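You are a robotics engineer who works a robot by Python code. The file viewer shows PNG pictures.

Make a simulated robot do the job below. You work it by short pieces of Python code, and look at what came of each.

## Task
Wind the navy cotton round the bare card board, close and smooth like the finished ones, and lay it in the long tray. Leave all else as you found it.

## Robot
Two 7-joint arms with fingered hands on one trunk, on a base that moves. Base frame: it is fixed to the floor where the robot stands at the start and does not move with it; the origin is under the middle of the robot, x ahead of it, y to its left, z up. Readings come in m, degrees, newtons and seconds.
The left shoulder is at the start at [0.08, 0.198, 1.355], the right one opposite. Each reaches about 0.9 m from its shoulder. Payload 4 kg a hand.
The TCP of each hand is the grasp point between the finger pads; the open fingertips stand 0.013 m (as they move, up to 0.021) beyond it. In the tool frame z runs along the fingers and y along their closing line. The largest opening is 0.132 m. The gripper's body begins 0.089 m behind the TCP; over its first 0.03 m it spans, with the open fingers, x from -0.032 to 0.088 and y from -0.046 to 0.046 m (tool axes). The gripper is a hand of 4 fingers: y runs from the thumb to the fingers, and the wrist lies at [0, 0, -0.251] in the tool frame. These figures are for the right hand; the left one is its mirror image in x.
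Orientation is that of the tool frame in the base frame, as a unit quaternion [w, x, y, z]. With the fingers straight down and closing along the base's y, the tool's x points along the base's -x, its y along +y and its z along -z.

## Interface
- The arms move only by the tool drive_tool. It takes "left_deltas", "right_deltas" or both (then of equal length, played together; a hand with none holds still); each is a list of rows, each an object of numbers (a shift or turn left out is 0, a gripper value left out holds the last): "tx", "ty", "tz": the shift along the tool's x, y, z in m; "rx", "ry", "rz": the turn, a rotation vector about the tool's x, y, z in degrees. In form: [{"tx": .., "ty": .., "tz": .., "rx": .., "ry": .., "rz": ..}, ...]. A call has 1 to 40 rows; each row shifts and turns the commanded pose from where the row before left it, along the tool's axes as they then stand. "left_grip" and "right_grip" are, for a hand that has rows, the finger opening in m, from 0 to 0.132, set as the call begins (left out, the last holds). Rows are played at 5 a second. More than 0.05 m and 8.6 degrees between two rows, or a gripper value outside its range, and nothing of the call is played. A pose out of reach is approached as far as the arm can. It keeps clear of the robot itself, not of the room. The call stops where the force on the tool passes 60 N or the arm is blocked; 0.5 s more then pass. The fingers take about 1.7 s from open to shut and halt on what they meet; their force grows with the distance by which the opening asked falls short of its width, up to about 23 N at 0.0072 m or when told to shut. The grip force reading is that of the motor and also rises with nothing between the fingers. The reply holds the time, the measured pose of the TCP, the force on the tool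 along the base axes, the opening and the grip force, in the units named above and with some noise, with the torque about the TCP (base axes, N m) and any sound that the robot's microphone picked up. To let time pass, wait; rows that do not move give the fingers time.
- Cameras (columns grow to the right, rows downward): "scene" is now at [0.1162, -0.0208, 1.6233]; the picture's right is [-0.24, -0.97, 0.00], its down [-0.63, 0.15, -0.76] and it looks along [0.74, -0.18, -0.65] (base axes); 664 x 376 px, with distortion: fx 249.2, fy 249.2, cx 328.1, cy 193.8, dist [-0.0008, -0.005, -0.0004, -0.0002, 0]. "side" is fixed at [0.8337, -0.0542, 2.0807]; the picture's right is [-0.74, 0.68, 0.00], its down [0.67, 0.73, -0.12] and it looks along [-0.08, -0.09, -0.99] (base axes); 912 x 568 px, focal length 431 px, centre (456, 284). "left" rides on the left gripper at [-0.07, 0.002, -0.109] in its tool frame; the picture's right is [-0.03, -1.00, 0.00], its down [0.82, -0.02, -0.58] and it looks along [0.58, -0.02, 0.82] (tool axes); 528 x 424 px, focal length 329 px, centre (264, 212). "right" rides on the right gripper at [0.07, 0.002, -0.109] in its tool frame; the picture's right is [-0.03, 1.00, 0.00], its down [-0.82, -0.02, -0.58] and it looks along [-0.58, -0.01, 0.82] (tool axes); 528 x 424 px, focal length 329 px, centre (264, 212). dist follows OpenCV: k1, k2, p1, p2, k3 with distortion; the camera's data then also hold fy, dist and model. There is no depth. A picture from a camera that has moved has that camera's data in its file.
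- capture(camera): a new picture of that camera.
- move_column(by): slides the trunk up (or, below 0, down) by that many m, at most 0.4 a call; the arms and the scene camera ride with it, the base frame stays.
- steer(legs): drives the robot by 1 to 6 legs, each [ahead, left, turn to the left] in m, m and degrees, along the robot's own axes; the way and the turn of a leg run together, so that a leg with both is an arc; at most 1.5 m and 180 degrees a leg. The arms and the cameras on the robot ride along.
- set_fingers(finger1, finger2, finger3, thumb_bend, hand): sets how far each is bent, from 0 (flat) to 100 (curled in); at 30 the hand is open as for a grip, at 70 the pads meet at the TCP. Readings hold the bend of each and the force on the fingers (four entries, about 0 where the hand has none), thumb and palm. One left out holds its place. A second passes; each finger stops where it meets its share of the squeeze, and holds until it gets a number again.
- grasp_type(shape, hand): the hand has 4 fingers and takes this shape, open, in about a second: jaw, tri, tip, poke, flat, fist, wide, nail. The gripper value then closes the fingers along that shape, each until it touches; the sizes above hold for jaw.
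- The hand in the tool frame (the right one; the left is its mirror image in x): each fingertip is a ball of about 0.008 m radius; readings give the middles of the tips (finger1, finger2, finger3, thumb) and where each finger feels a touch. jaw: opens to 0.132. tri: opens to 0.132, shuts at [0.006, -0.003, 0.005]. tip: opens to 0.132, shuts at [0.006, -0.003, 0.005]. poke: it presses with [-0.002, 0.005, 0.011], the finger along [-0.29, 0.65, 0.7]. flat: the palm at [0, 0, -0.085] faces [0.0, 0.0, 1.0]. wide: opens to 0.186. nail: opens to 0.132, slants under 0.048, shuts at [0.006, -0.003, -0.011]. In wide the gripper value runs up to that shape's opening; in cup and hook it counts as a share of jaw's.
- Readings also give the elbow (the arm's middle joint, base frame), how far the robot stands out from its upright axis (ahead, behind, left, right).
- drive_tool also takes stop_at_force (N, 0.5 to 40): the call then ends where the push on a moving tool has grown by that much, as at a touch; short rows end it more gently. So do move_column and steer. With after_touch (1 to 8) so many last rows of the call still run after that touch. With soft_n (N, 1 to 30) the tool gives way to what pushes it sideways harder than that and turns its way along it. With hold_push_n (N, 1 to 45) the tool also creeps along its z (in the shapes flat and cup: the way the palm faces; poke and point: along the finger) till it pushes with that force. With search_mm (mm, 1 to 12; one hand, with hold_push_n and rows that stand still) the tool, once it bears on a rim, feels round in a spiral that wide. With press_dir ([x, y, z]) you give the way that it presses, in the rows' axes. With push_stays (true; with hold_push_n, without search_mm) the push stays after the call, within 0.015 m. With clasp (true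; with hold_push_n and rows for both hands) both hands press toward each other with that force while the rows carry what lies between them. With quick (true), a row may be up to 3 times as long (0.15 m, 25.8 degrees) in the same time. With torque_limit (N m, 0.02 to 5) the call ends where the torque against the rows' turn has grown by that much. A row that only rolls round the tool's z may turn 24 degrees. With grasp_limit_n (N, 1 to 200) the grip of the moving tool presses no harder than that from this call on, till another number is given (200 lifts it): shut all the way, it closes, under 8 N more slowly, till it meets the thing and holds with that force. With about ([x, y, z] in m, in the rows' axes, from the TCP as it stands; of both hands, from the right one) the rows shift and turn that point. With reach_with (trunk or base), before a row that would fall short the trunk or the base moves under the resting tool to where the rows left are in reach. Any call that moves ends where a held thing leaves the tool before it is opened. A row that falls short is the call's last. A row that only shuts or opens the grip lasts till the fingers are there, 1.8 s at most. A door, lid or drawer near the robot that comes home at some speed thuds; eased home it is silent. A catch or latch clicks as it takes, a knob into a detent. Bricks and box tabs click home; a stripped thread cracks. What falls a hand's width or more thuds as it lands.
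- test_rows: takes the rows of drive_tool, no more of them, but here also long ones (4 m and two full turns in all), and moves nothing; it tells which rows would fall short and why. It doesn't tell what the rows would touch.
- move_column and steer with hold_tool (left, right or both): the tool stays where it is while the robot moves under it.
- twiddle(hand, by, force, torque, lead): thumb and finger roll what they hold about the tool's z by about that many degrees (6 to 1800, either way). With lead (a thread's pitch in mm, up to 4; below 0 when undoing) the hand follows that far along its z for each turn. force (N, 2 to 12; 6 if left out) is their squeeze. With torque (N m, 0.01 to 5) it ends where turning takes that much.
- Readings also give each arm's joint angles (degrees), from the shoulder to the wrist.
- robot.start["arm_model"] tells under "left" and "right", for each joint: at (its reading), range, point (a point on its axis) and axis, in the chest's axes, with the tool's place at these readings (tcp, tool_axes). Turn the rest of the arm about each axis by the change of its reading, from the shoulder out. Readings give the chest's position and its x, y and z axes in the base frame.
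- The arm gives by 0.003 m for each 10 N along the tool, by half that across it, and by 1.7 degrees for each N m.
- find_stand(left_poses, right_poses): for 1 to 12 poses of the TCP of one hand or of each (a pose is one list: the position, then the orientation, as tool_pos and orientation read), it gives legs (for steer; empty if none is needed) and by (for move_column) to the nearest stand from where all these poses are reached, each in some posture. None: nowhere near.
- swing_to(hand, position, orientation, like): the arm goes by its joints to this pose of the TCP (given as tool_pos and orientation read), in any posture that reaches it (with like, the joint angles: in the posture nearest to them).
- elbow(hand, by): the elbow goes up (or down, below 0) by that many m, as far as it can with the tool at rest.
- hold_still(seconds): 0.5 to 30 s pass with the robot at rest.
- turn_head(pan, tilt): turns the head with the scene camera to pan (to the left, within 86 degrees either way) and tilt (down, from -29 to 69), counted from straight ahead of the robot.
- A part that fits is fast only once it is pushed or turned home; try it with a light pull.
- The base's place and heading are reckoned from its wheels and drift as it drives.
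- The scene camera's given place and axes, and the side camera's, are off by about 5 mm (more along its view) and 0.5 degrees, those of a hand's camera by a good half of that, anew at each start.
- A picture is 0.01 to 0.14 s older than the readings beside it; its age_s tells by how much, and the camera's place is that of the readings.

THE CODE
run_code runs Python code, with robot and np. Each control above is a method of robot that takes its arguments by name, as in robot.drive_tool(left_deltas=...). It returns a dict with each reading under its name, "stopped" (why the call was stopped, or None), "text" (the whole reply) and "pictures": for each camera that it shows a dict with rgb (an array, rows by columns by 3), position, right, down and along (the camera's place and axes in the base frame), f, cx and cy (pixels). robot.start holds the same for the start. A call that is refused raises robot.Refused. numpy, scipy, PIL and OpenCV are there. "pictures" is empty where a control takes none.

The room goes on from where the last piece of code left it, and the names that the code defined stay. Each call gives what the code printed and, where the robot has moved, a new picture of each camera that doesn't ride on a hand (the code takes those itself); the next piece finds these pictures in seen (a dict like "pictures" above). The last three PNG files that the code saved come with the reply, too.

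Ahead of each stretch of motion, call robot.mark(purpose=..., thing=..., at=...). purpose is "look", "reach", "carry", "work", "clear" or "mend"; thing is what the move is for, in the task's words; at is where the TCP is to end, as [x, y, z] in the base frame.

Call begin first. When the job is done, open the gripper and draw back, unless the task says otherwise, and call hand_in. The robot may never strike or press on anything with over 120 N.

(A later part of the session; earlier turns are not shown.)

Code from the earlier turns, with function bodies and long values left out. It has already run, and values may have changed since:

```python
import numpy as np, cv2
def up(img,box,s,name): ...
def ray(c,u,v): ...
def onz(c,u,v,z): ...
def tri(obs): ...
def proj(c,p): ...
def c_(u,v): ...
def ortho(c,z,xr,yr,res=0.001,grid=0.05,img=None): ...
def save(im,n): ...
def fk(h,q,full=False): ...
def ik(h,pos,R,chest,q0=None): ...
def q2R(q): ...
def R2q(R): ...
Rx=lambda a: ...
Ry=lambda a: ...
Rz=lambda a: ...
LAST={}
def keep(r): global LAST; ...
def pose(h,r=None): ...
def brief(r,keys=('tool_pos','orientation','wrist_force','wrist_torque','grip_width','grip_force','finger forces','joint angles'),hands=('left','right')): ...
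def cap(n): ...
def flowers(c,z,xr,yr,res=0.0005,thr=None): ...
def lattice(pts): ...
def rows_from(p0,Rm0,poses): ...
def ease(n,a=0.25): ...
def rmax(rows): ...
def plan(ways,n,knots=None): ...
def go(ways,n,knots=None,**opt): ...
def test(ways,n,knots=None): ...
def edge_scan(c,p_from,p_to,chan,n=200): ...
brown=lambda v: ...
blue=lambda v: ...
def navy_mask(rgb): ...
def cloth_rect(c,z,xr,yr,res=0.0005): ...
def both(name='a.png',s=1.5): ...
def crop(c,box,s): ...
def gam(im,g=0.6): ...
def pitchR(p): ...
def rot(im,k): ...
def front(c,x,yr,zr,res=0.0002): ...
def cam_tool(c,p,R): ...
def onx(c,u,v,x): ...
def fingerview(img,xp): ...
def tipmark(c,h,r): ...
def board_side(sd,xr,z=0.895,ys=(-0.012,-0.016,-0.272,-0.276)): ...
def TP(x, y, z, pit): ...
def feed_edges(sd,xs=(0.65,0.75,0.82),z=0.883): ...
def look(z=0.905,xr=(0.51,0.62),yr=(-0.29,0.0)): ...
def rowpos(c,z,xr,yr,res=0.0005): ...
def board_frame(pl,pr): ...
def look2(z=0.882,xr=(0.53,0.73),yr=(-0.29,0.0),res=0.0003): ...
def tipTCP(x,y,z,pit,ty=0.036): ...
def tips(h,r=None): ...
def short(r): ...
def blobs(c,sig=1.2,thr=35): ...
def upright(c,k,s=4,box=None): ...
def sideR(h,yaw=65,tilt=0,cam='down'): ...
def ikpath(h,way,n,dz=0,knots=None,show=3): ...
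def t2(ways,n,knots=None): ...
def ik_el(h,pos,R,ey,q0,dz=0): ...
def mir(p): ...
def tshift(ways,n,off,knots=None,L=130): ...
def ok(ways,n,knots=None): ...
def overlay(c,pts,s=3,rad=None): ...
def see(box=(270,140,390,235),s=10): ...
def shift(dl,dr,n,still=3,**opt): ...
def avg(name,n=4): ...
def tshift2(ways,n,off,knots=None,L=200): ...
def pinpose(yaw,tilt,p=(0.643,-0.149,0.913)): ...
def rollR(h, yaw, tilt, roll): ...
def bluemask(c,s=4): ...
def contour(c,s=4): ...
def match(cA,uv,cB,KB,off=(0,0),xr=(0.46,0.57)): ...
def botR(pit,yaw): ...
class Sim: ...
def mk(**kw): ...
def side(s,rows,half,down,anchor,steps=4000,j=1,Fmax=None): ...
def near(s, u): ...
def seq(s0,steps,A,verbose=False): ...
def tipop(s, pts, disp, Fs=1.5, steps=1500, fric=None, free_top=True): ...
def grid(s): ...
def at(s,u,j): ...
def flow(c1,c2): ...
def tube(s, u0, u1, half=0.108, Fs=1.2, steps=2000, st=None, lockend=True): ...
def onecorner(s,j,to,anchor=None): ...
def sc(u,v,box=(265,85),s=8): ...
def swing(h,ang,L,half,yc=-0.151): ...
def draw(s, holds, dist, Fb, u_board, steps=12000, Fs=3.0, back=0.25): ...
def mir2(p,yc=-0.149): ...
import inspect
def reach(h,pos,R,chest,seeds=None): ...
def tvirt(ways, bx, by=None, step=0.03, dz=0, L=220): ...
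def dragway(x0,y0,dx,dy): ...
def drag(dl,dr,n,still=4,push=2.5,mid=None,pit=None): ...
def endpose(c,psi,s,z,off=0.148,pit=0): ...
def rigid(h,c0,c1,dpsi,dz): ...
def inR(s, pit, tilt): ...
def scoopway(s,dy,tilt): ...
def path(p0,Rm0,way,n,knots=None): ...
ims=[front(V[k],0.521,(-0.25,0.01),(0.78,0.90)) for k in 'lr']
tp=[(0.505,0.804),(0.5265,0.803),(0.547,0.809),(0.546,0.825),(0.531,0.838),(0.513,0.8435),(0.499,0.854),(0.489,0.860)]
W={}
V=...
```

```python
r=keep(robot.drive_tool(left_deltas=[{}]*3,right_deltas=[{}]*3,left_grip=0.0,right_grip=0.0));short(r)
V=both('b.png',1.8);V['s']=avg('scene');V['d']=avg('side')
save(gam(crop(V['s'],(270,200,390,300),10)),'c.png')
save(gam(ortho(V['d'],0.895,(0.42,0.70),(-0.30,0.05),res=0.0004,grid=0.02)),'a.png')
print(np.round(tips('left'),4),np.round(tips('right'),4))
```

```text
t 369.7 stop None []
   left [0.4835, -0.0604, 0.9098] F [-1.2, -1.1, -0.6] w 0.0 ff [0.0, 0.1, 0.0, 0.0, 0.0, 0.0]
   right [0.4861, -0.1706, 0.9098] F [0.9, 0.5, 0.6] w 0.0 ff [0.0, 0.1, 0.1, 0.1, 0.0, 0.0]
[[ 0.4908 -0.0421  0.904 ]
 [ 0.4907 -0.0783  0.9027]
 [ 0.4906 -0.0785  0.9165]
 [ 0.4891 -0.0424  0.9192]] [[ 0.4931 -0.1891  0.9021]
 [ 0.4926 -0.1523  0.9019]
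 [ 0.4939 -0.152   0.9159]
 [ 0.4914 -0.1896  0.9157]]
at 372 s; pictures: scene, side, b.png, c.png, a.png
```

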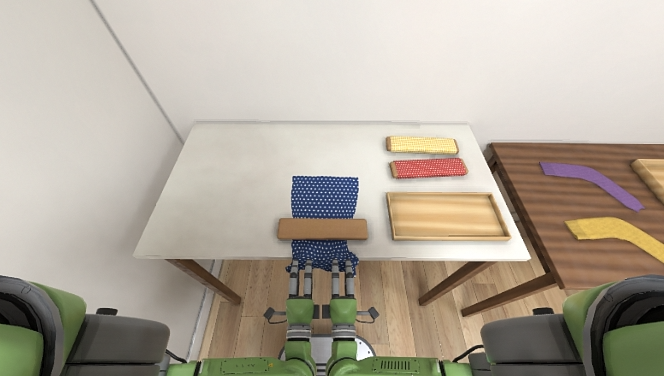

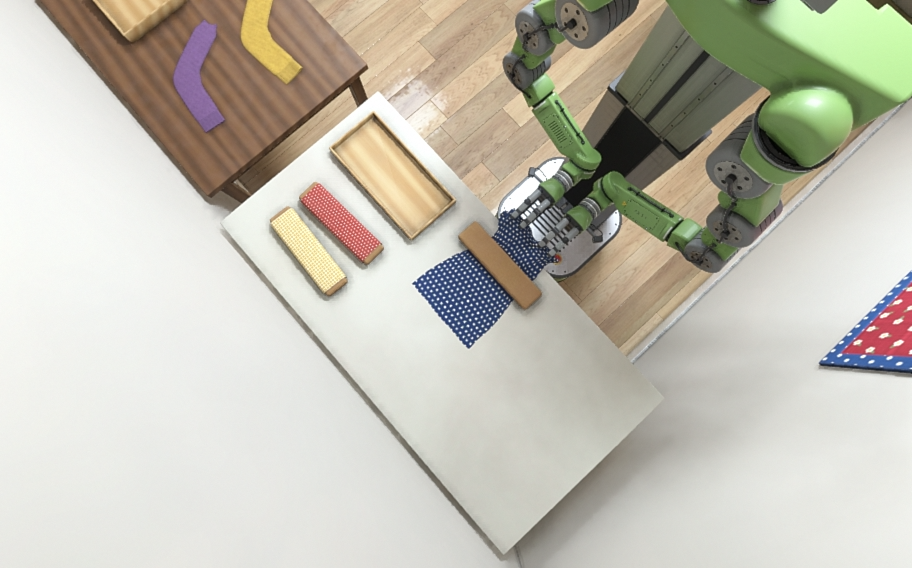

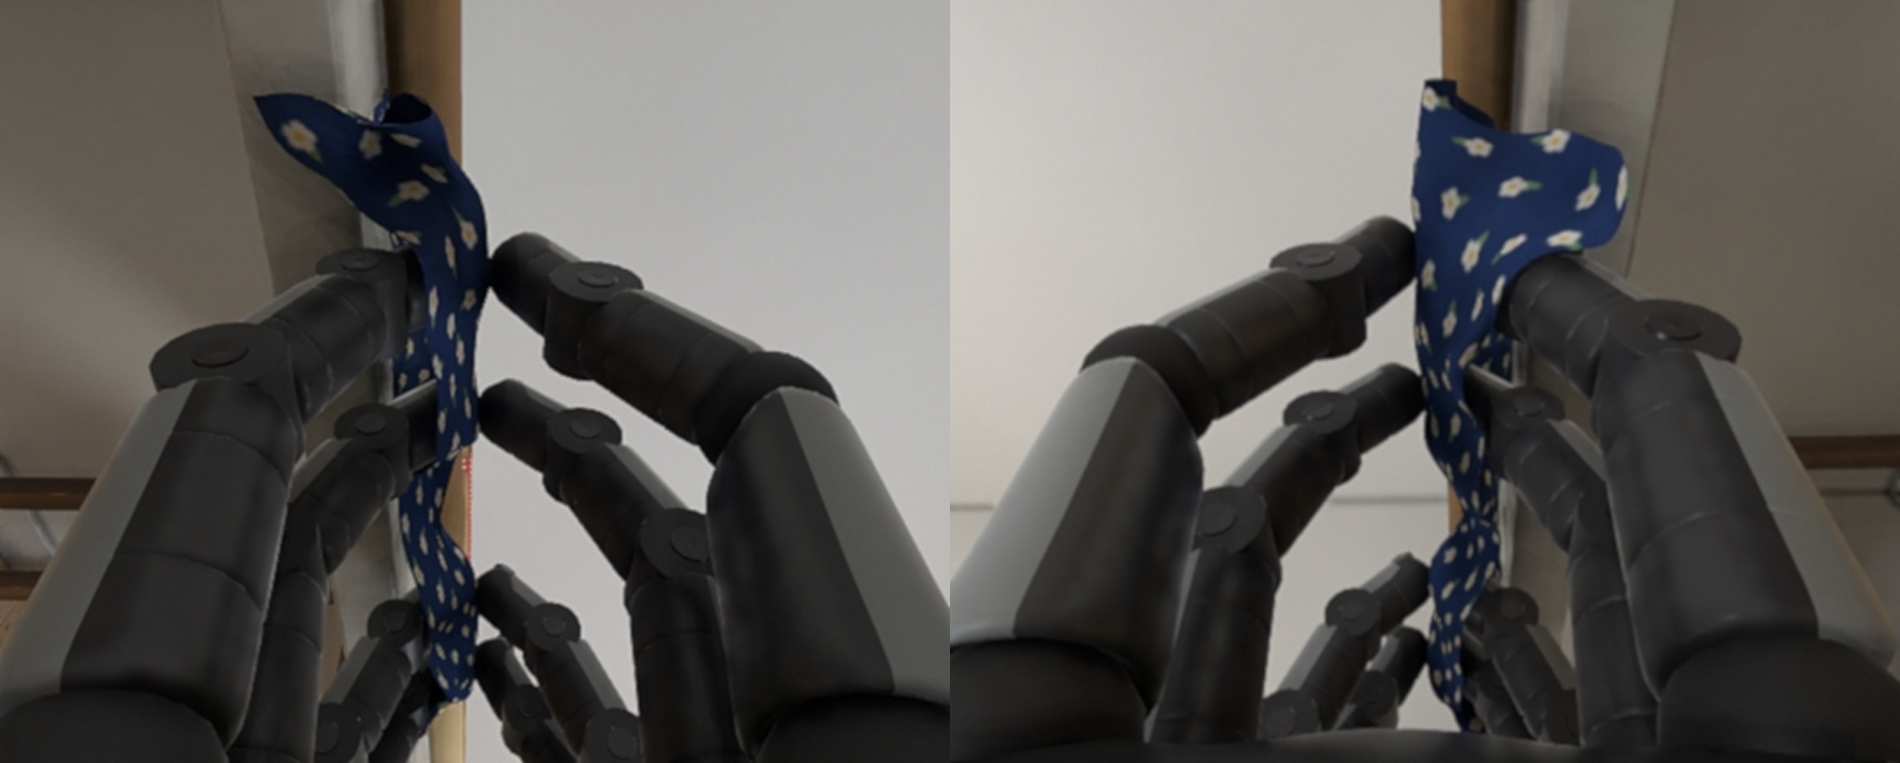

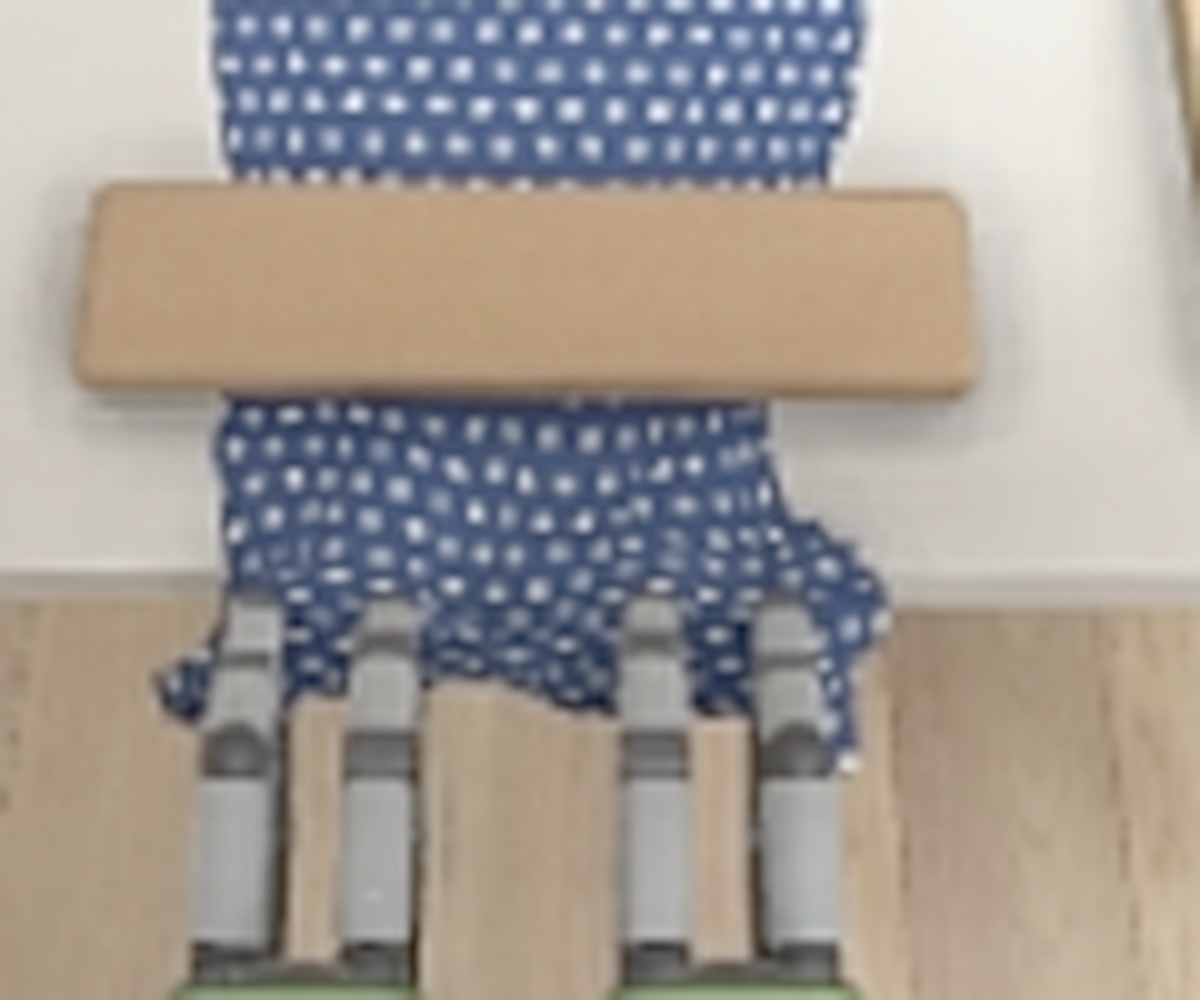

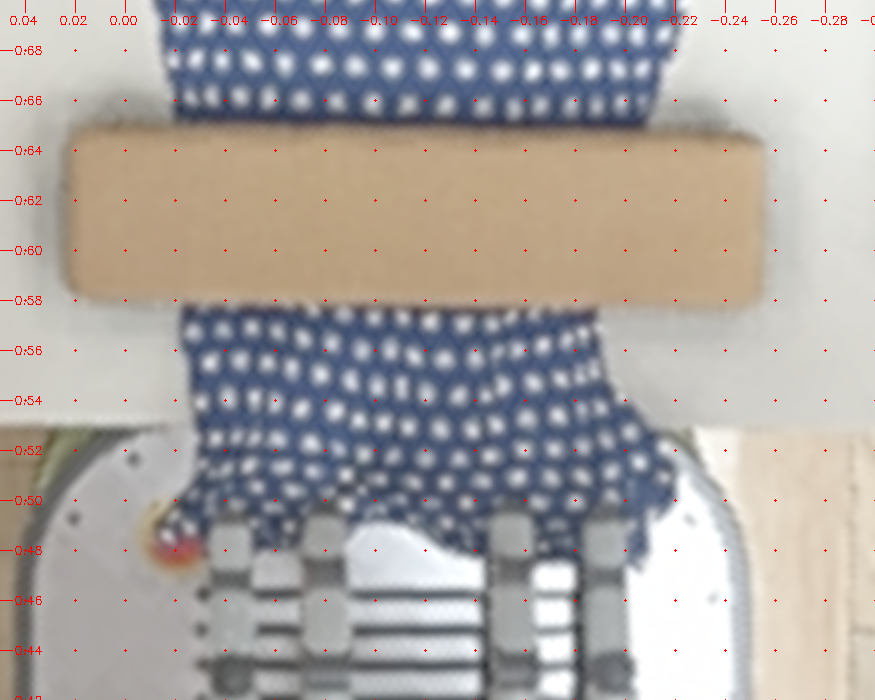

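```python
def involute(xn,L,phi,r=0.0072,zb=0.8825,H=0.0225,Wd=0.069):
    # string of length L from the bottom tangent point; phi 0 = pointing back, 90 = up, 180 = forward
    cx=xn+0.006;a=np.radians(phi)
    if phi<=90: c=np.array([cx,zb+r]);used=r*a
    else: c=np.array([cx,zb+H-r]);used=r*a+(H-2*r)
    t=c+r*np.array([-np.sin(a),-np.cos(a)]);d=np.array([-np.cos(a),np.sin(a)])
    return t+(L-used)*d
phis=[30,50,70,90,110,130,150,163]
pits=[-80,-64,-48,-31,-15,0,14,23]
W={}
for h,xn,L,y0,s in (('left',0.5745,0.098,-0.0604,1),('right',0.5725,0.0945,-0.1706,-1)):
    way=[]
    for i,(ph,pt) in enumerate(zip(phis,pits)):
        q=involute(xn,L+0.002*min(1,(i+1)/2),ph);way.append(TP(q[0],y0+s*0.003*min(1,(i+1)/3),q[1],pt))
    W[h]=way;print(h,[tuple(np.round(w[0][[0,2]],4)) for w in way],np.round(involute(xn,L,16),4))
if ok(W,28):
    robot.mark(purpose='work',thing='navy cotton',at=[0.65,-0.057,0.92])
    r=go(W,28);short(r)
    V=both('b.png',1.8);V['s']=avg('scene');V['d']=avg('side')
    save(gam(crop(V['s'],(270,180,390,280),10)),'c.png')
    print(np.round(tips('left'),4),np.round(tips('right'),4))
```

```text
left [(np.float64(0.4885), np.float64(0.9321)), (np.float64(0.5094), np.float64(0.9595)), (np.float64(0.5381), np.float64(0.977)), (np.float64(0.5702), np.float64(0.9835)), (np.float64(0.5989), np.float64(0.9794)), (np.float64(0.6236), np.float64(0.9663)), (np.float64(0.6416), np.float64(0.9464)), (np.float64(0.649), np.float64(0.9311))] [0.4862 0.9092]
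right [(np.float64(0.4896), np.float64(0.9304)), (np.float64(0.5096), np.float64(0.9568)), (np.float64(0.5373), np.float64(0.9737)), (np.float64(0.5682), np.float64(0.98)), (np.float64(0.5957), np.float64(0.9761)), (np.float64(0.6193), np.float64(0.9636)), (np.float64(0.6366), np.float64(0.9446)), (np.float64(0.6437), np.float64(0.9301))] [0.4876 0.9083]
t 382.4 stop None []
   left [0.6488, -0.059, 0.9333] F [-0.5, -1.0, -0.9] w 0.0 ff [0.0, 0.0, 0.1, 0.1, 0.0, 0.0]
   right [0.6413, -0.1729, 0.9314] F [0.3, 2.1, -0.1] w 0.0 ff [0.0, 0.0, 0.0, 0.1, 0.0, 0.0]
[[ 0.6407 -0.0407  0.9286]
 [ 0.6398 -0.0769  0.9303]
 [ 0.6504 -0.0767  0.9249]
 [ 0.6545 -0.04    0.9244]] [[ 0.6339 -0.1912  0.9282]
 [ 0.6275 -0.1548  0.927 ]
 [ 0.6412 -0.1545  0.9253]
 [ 0.6446 -0.1918  0.9241]]
at 384 s; pictures: scene, side, b.png, c.png
```

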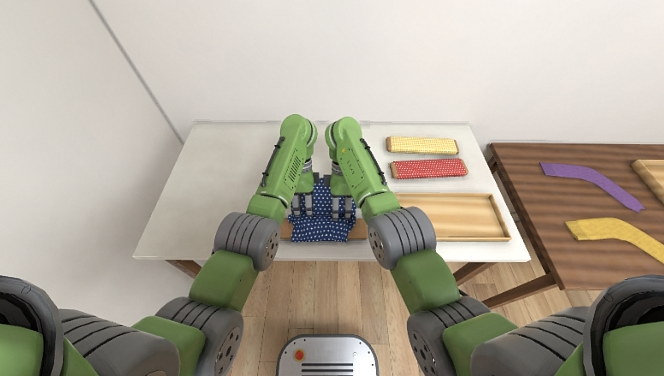

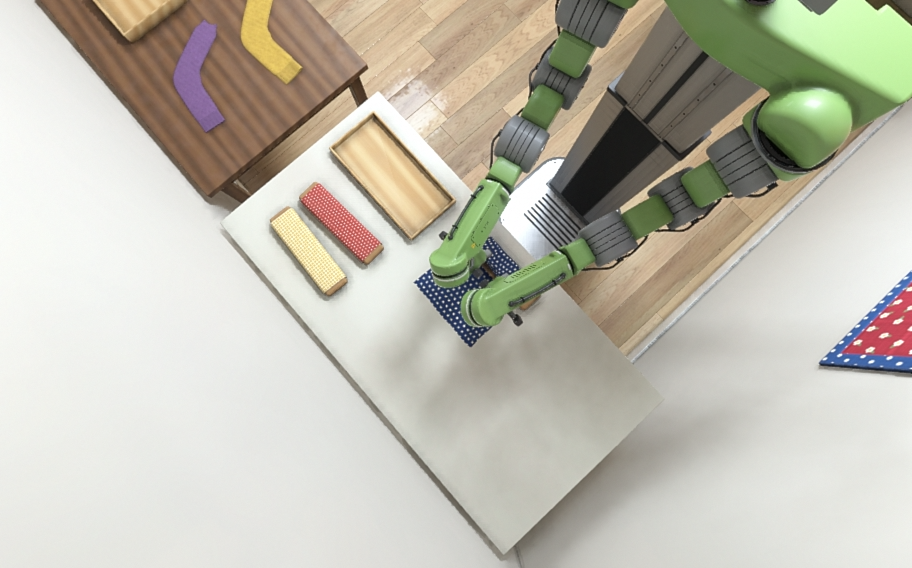

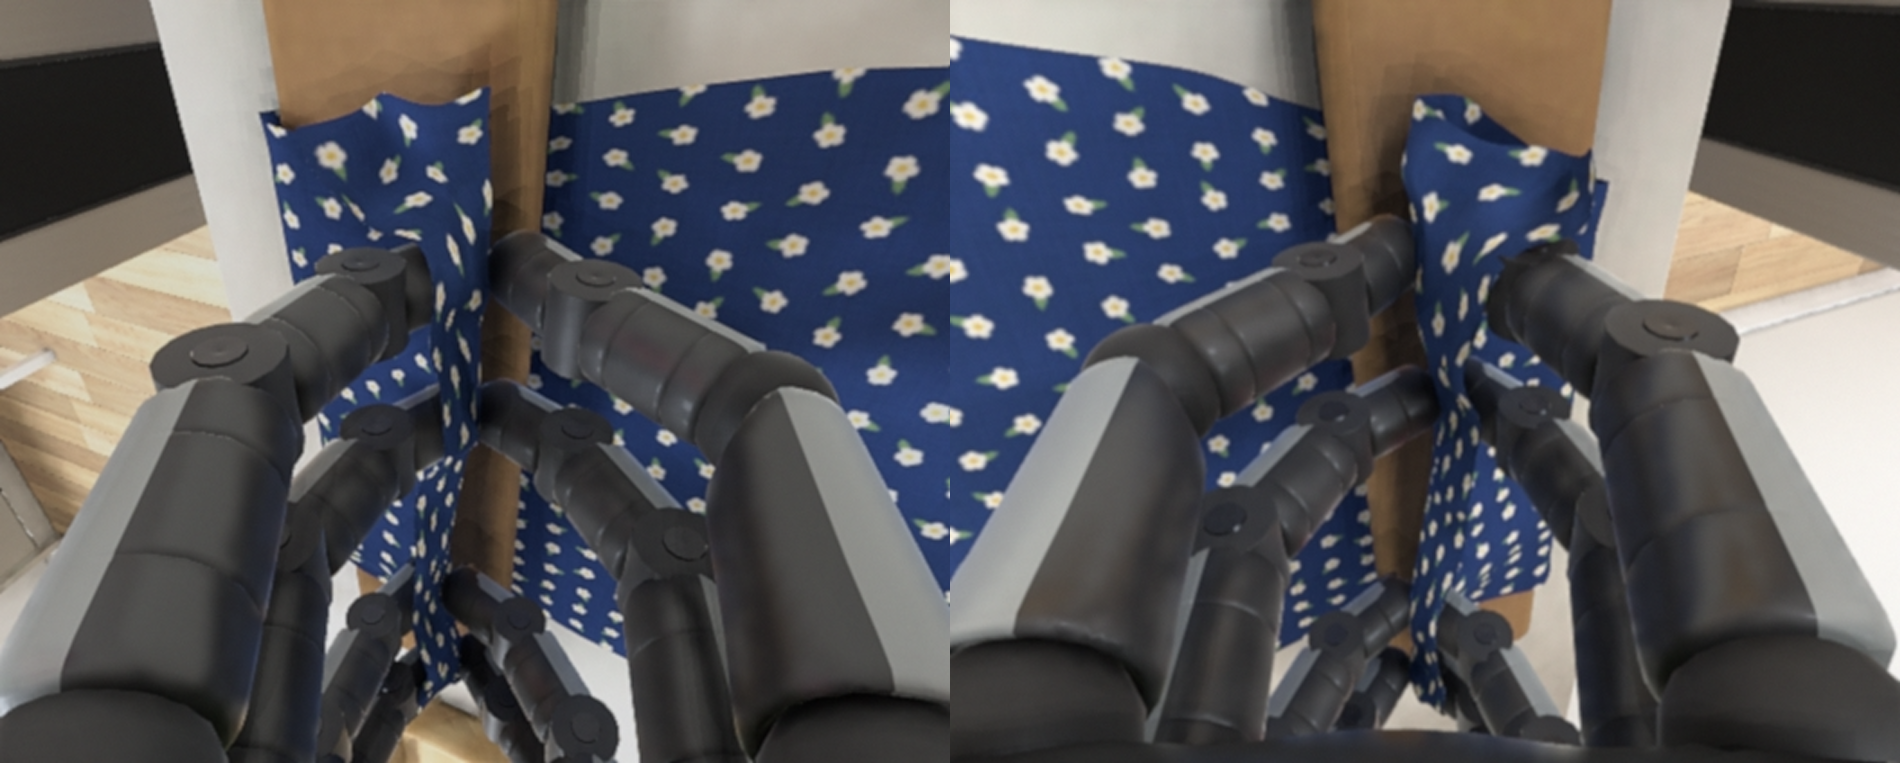

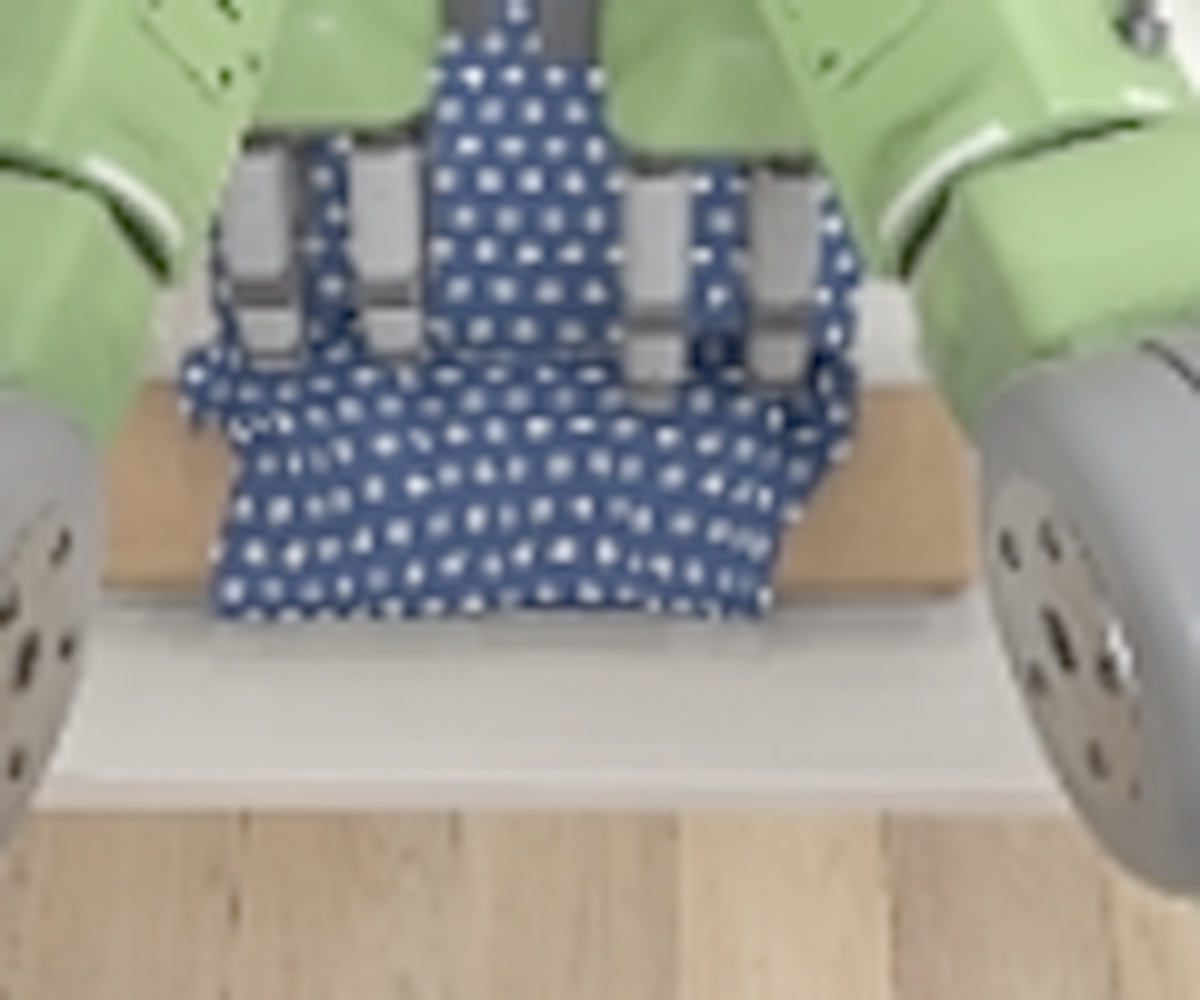

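```python
ims=[gam(ortho(V[k],0.898,(0.55,0.70),(-0.29,0.04),res=0.00025,grid=0.01)) for k in 'lr']
save(np.vstack(ims),'a.png')
save(gam(ortho(V['d'],0.885,(0.50,0.88),(-0.30,0.05),res=0.0004,grid=0.02)),'c.png')
print(feed_edges(V['d'],xs=(0.8,)))
brief(LAST)
```

```text
[('far', -0.05, 0.8275), ('far', -0.145, 0.825), ('far', -0.24, 0.821), ('sides', 0.8, -0.0075, -0.2415)]
t 382.4 stopped None base [0.1483, -0.1264, -0.2] chest [0.1522, -0.1289, 1.3558] out [0.662, 0.275, 0.28, 0.282]
  left {'tool_pos': [0.6488, -0.059, 0.9333], 'orientation': [-0.141, -0.687, 0.699, 0.137], 'wrist_force': [-0.5, -1.0, -0.9], 'wrist_torque': [-0.02, -0.01, -0.01], 'grip_width': 0.0, 'grip_force': 12.2, 'finger forces': [0.0, 0.0, 0.1, 0.1, 0.0, 0.0], 'joint angles': [-13.7, 18.6, 50.4, 27.3, 111.4, 164.4, -60.1]}
  right {'tool_pos': [0.6413, -0.1729, 0.9314], 'orientation': [-0.141, -0.691, 0.695, 0.14], 'wrist_force': [0.3, 2.1, -0.1], 'wrist_torque': [-0.01, 0.01, -0.03], 'grip_width': 0.0, 'grip_force': 12.5, 'finger forces': [0.0, 0.0, 0.0, 0.1, 0.0, 0.0], 'joint angles': [-17.0, 18.5, 57.0, 16.8, 124.1, 151.3, -44.0]}
at 384 s; pictures: a.png, c.png
```

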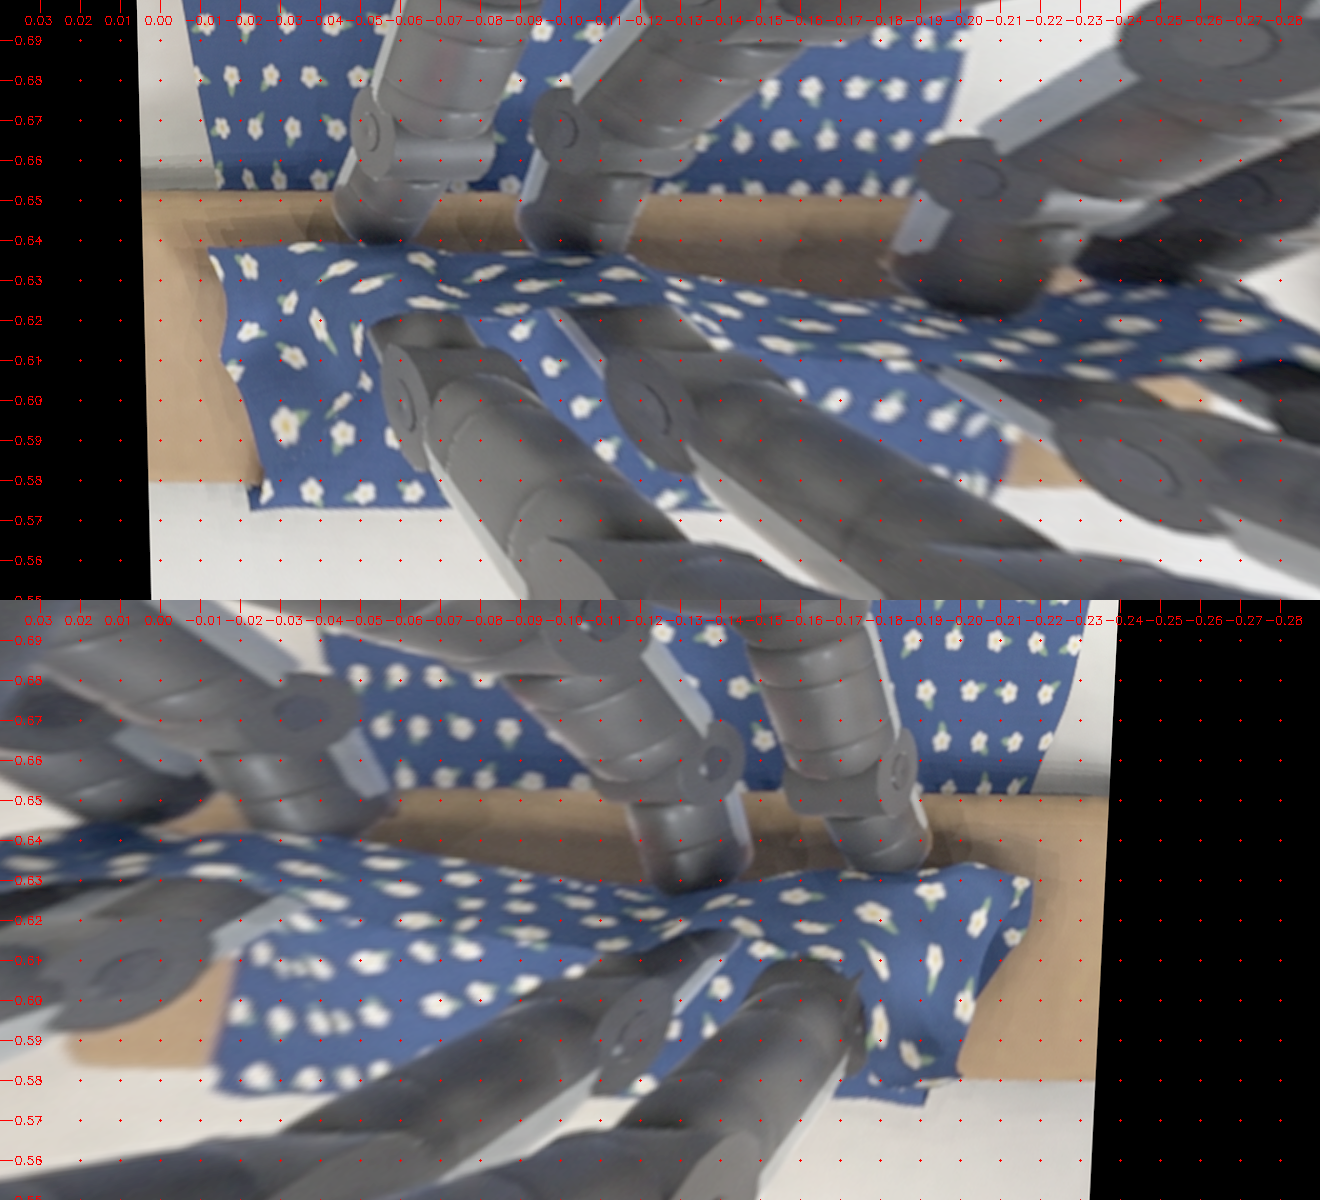

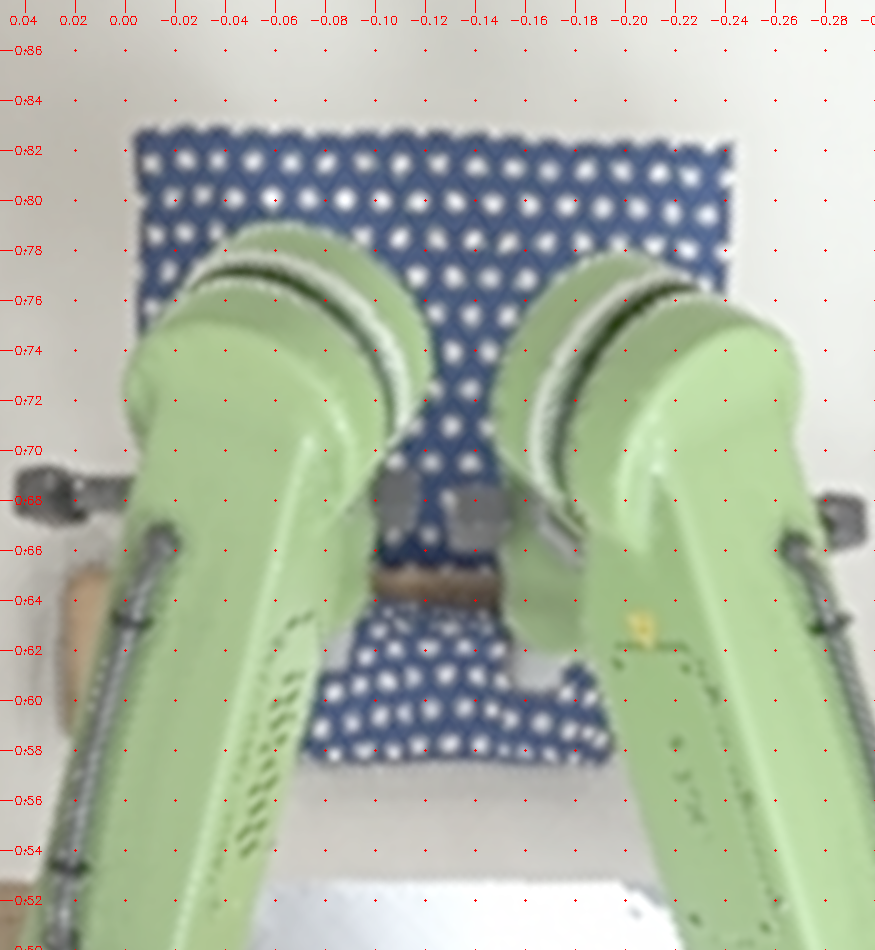

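```python
W={'left':[TP(0.6535,-0.058,0.920,25),TP(0.657,-0.058,0.9125,26)],'right':[TP(0.649,-0.1735,0.920,25),TP(0.6545,-0.1735,0.9125,26)]}
W2={'left':W['left']+[TP(0.672,-0.058,0.911,22),TP(0.688,-0.058,0.911,18),TP(0.695,-0.055,0.935,12)],'right':W['right']+[TP(0.670,-0.1735,0.911,22),TP(0.686,-0.1735,0.911,18),TP(0.693,-0.176,0.935,12)]}
if ok(W2,20) and ok(W,7):
    robot.mark(purpose='work',thing='navy cotton',at=[0.66,-0.058,0.918])
    r=go(W,7);short(r)
    print(np.round(tips('left'),4),np.round(tips('right'),4))
    V=both('b.png',1.8);V['s']=avg('scene')
    ims=[gam(ortho(V[k],0.898,(0.55,0.70),(-0.29,0.04),res=0.00025,grid=0.01)) for k in 'lr']
    save(np.vstack(ims),'a.png')
    save(gam(crop(V['s'],(270,180,390,280),10)),'c.png')
```

```text
t 386.0 stop None []
   left [0.6599, -0.0565, 0.9161] F [-0.1, -1.4, 0.2] w 0.0 ff [0.2, 0.0, 0.0, 0.1, 0.1, 0.0]
   right [0.6574, -0.1729, 0.9189] F [-0.8, 0.7, 2.0] w 0.0 ff [0.0, 0.0, 0.0, 0.1, 0.0, 0.0]
[[ 0.6515 -0.0382  0.912 ]
 [ 0.6508 -0.0744  0.9136]
 [ 0.661  -0.0742  0.9076]
 [ 0.665  -0.0374  0.9069]] [[ 0.6497 -0.1911  0.9162]
 [ 0.6435 -0.1548  0.9152]
 [ 0.6569 -0.1547  0.9142]
 [ 0.6589 -0.1917  0.9109]]
at 387 s; pictures: scene, side, b.png, a.png, c.png
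```

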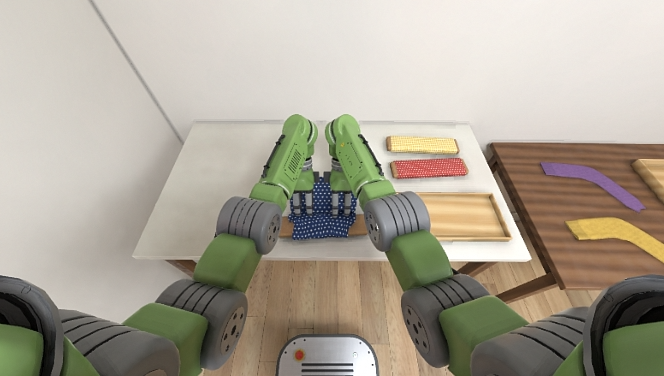

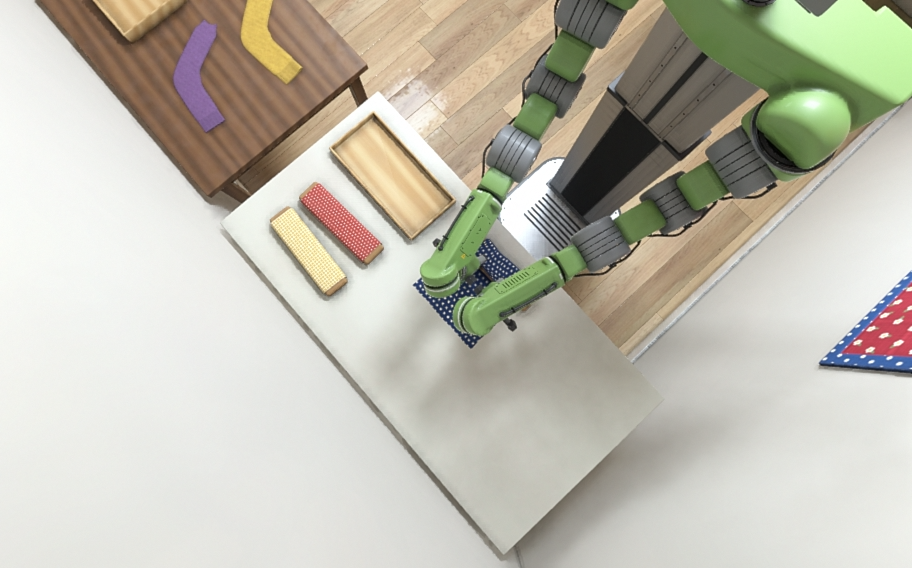

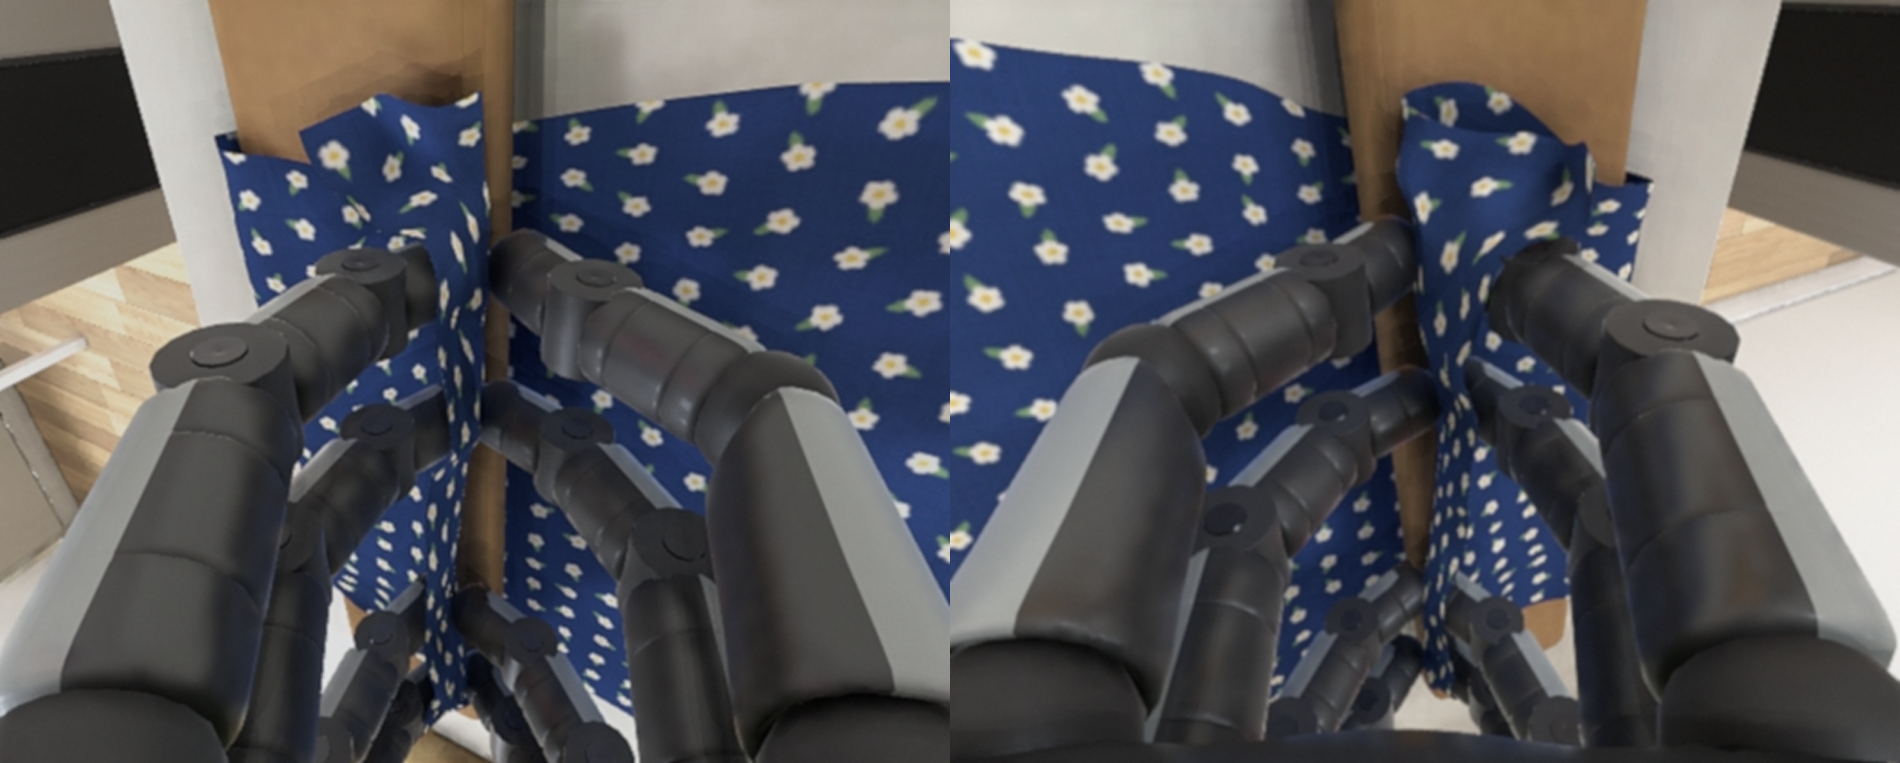

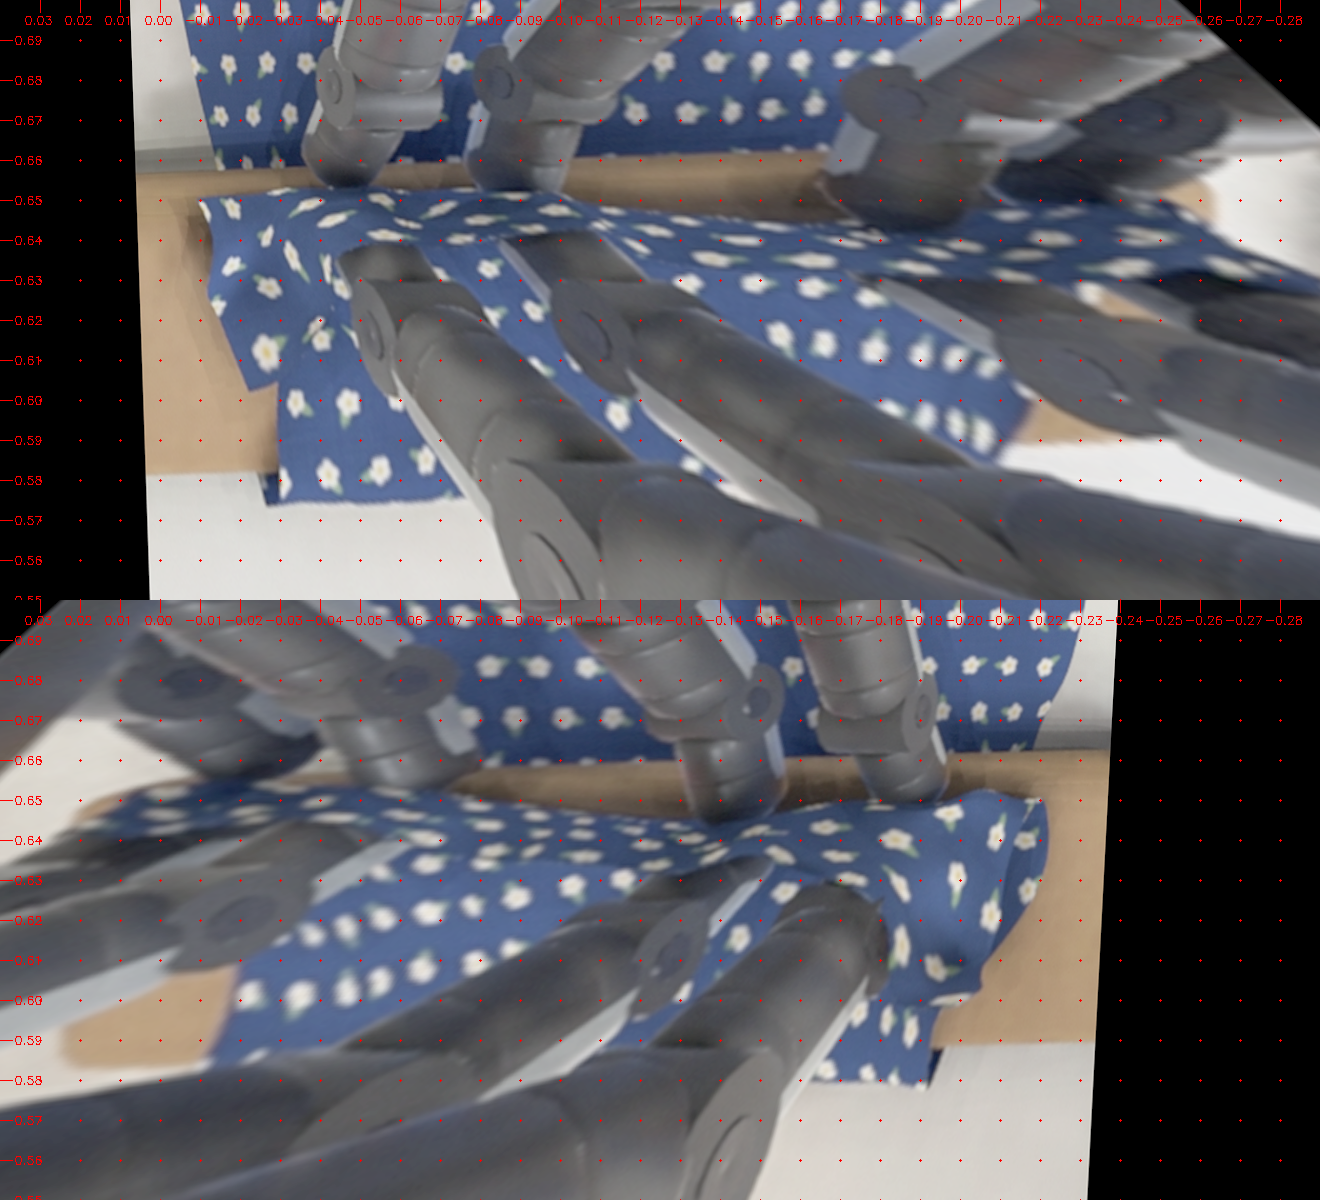

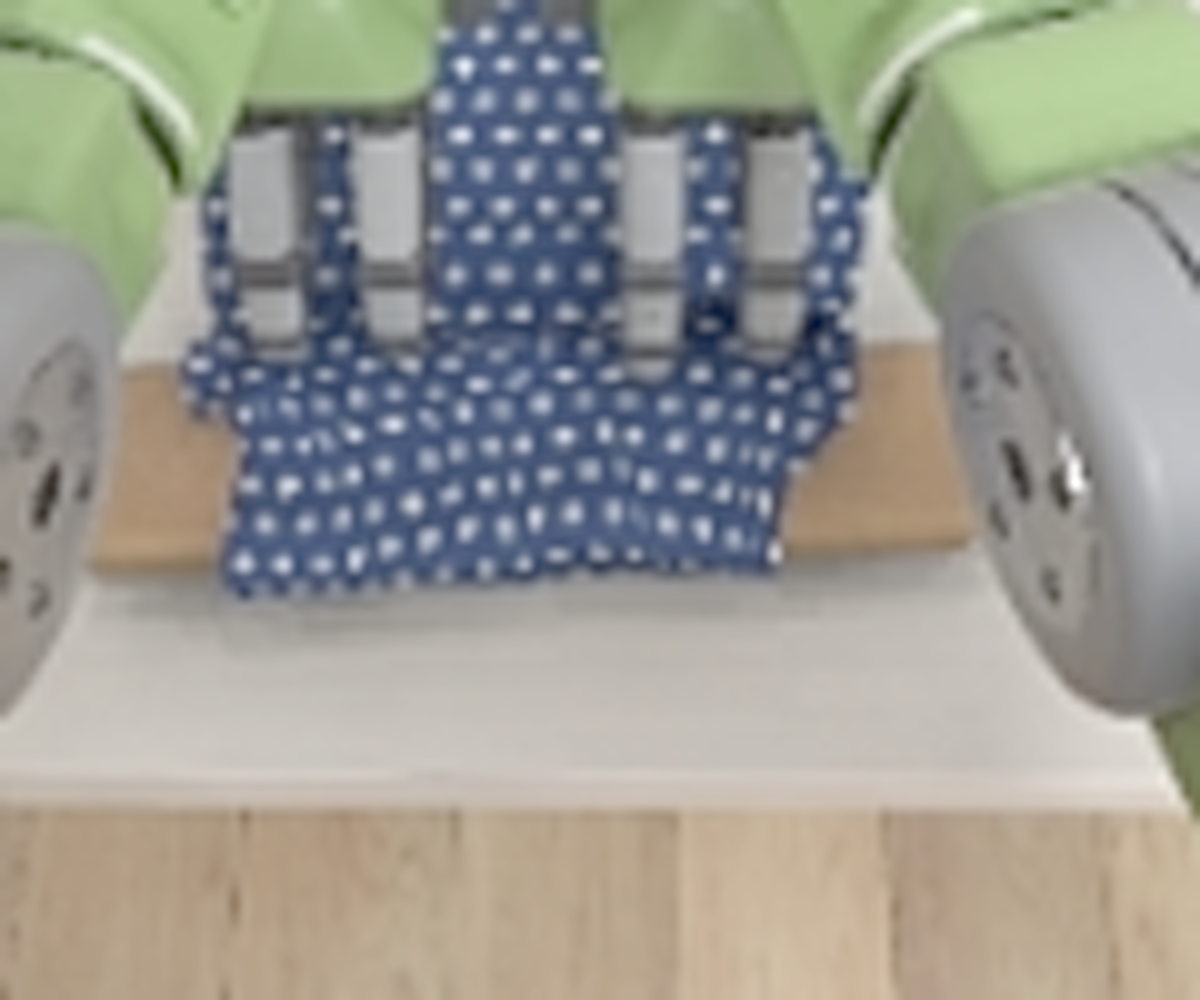

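```python
W2={'left':[TP(0.674,-0.057,0.910,23),TP(0.692,-0.057,0.910,18),TP(0.700,-0.05,0.935,10)],'right':[TP(0.672,-0.173,0.912,23),TP(0.692,-0.173,0.9115,18),TP(0.700,-0.18,0.935,10)]}
if ok(W2,14):
    robot.mark(purpose='clear',thing='navy cotton',at=[0.70,-0.05,0.94])
    kw=plan(W2,14)
    r=keep(robot.drive_tool(left_deltas=[{}]*3+kw['left_deltas'],right_deltas=[{}]*3+kw['right_deltas'],left_grip=0.010,right_grip=0.010));short(r)
    V=both('b.png',1.8);V['s']=avg('scene');V['d']=avg('side')
    ims=[gam(ortho(V[k],0.904,(0.55,0.70),(-0.29,0.04),res=0.00025,grid=0.01)) for k in 'lr']
    save(np.vstack(ims),'a.png')
    save(gam(crop(V['s'],(270,180,390,280),10)),'c.png')
```

```text
t 393.6 stop None []
   left [0.7011, -0.0502, 0.9413] F [-0.3, 0.4, 0.2] w 0.0111 ff [0.1, 0.0, 0.1, 0.0, 0.1, 0.1]
   right [0.701, -0.1803, 0.9403] F [-0.3, 0.4, 0.6] w 0.0105 ff [0.0, 0.1, 0.1, 0.0, 0.1, 0.1]
at 394 s; pictures: scene, side, b.png, a.png, c.png
```

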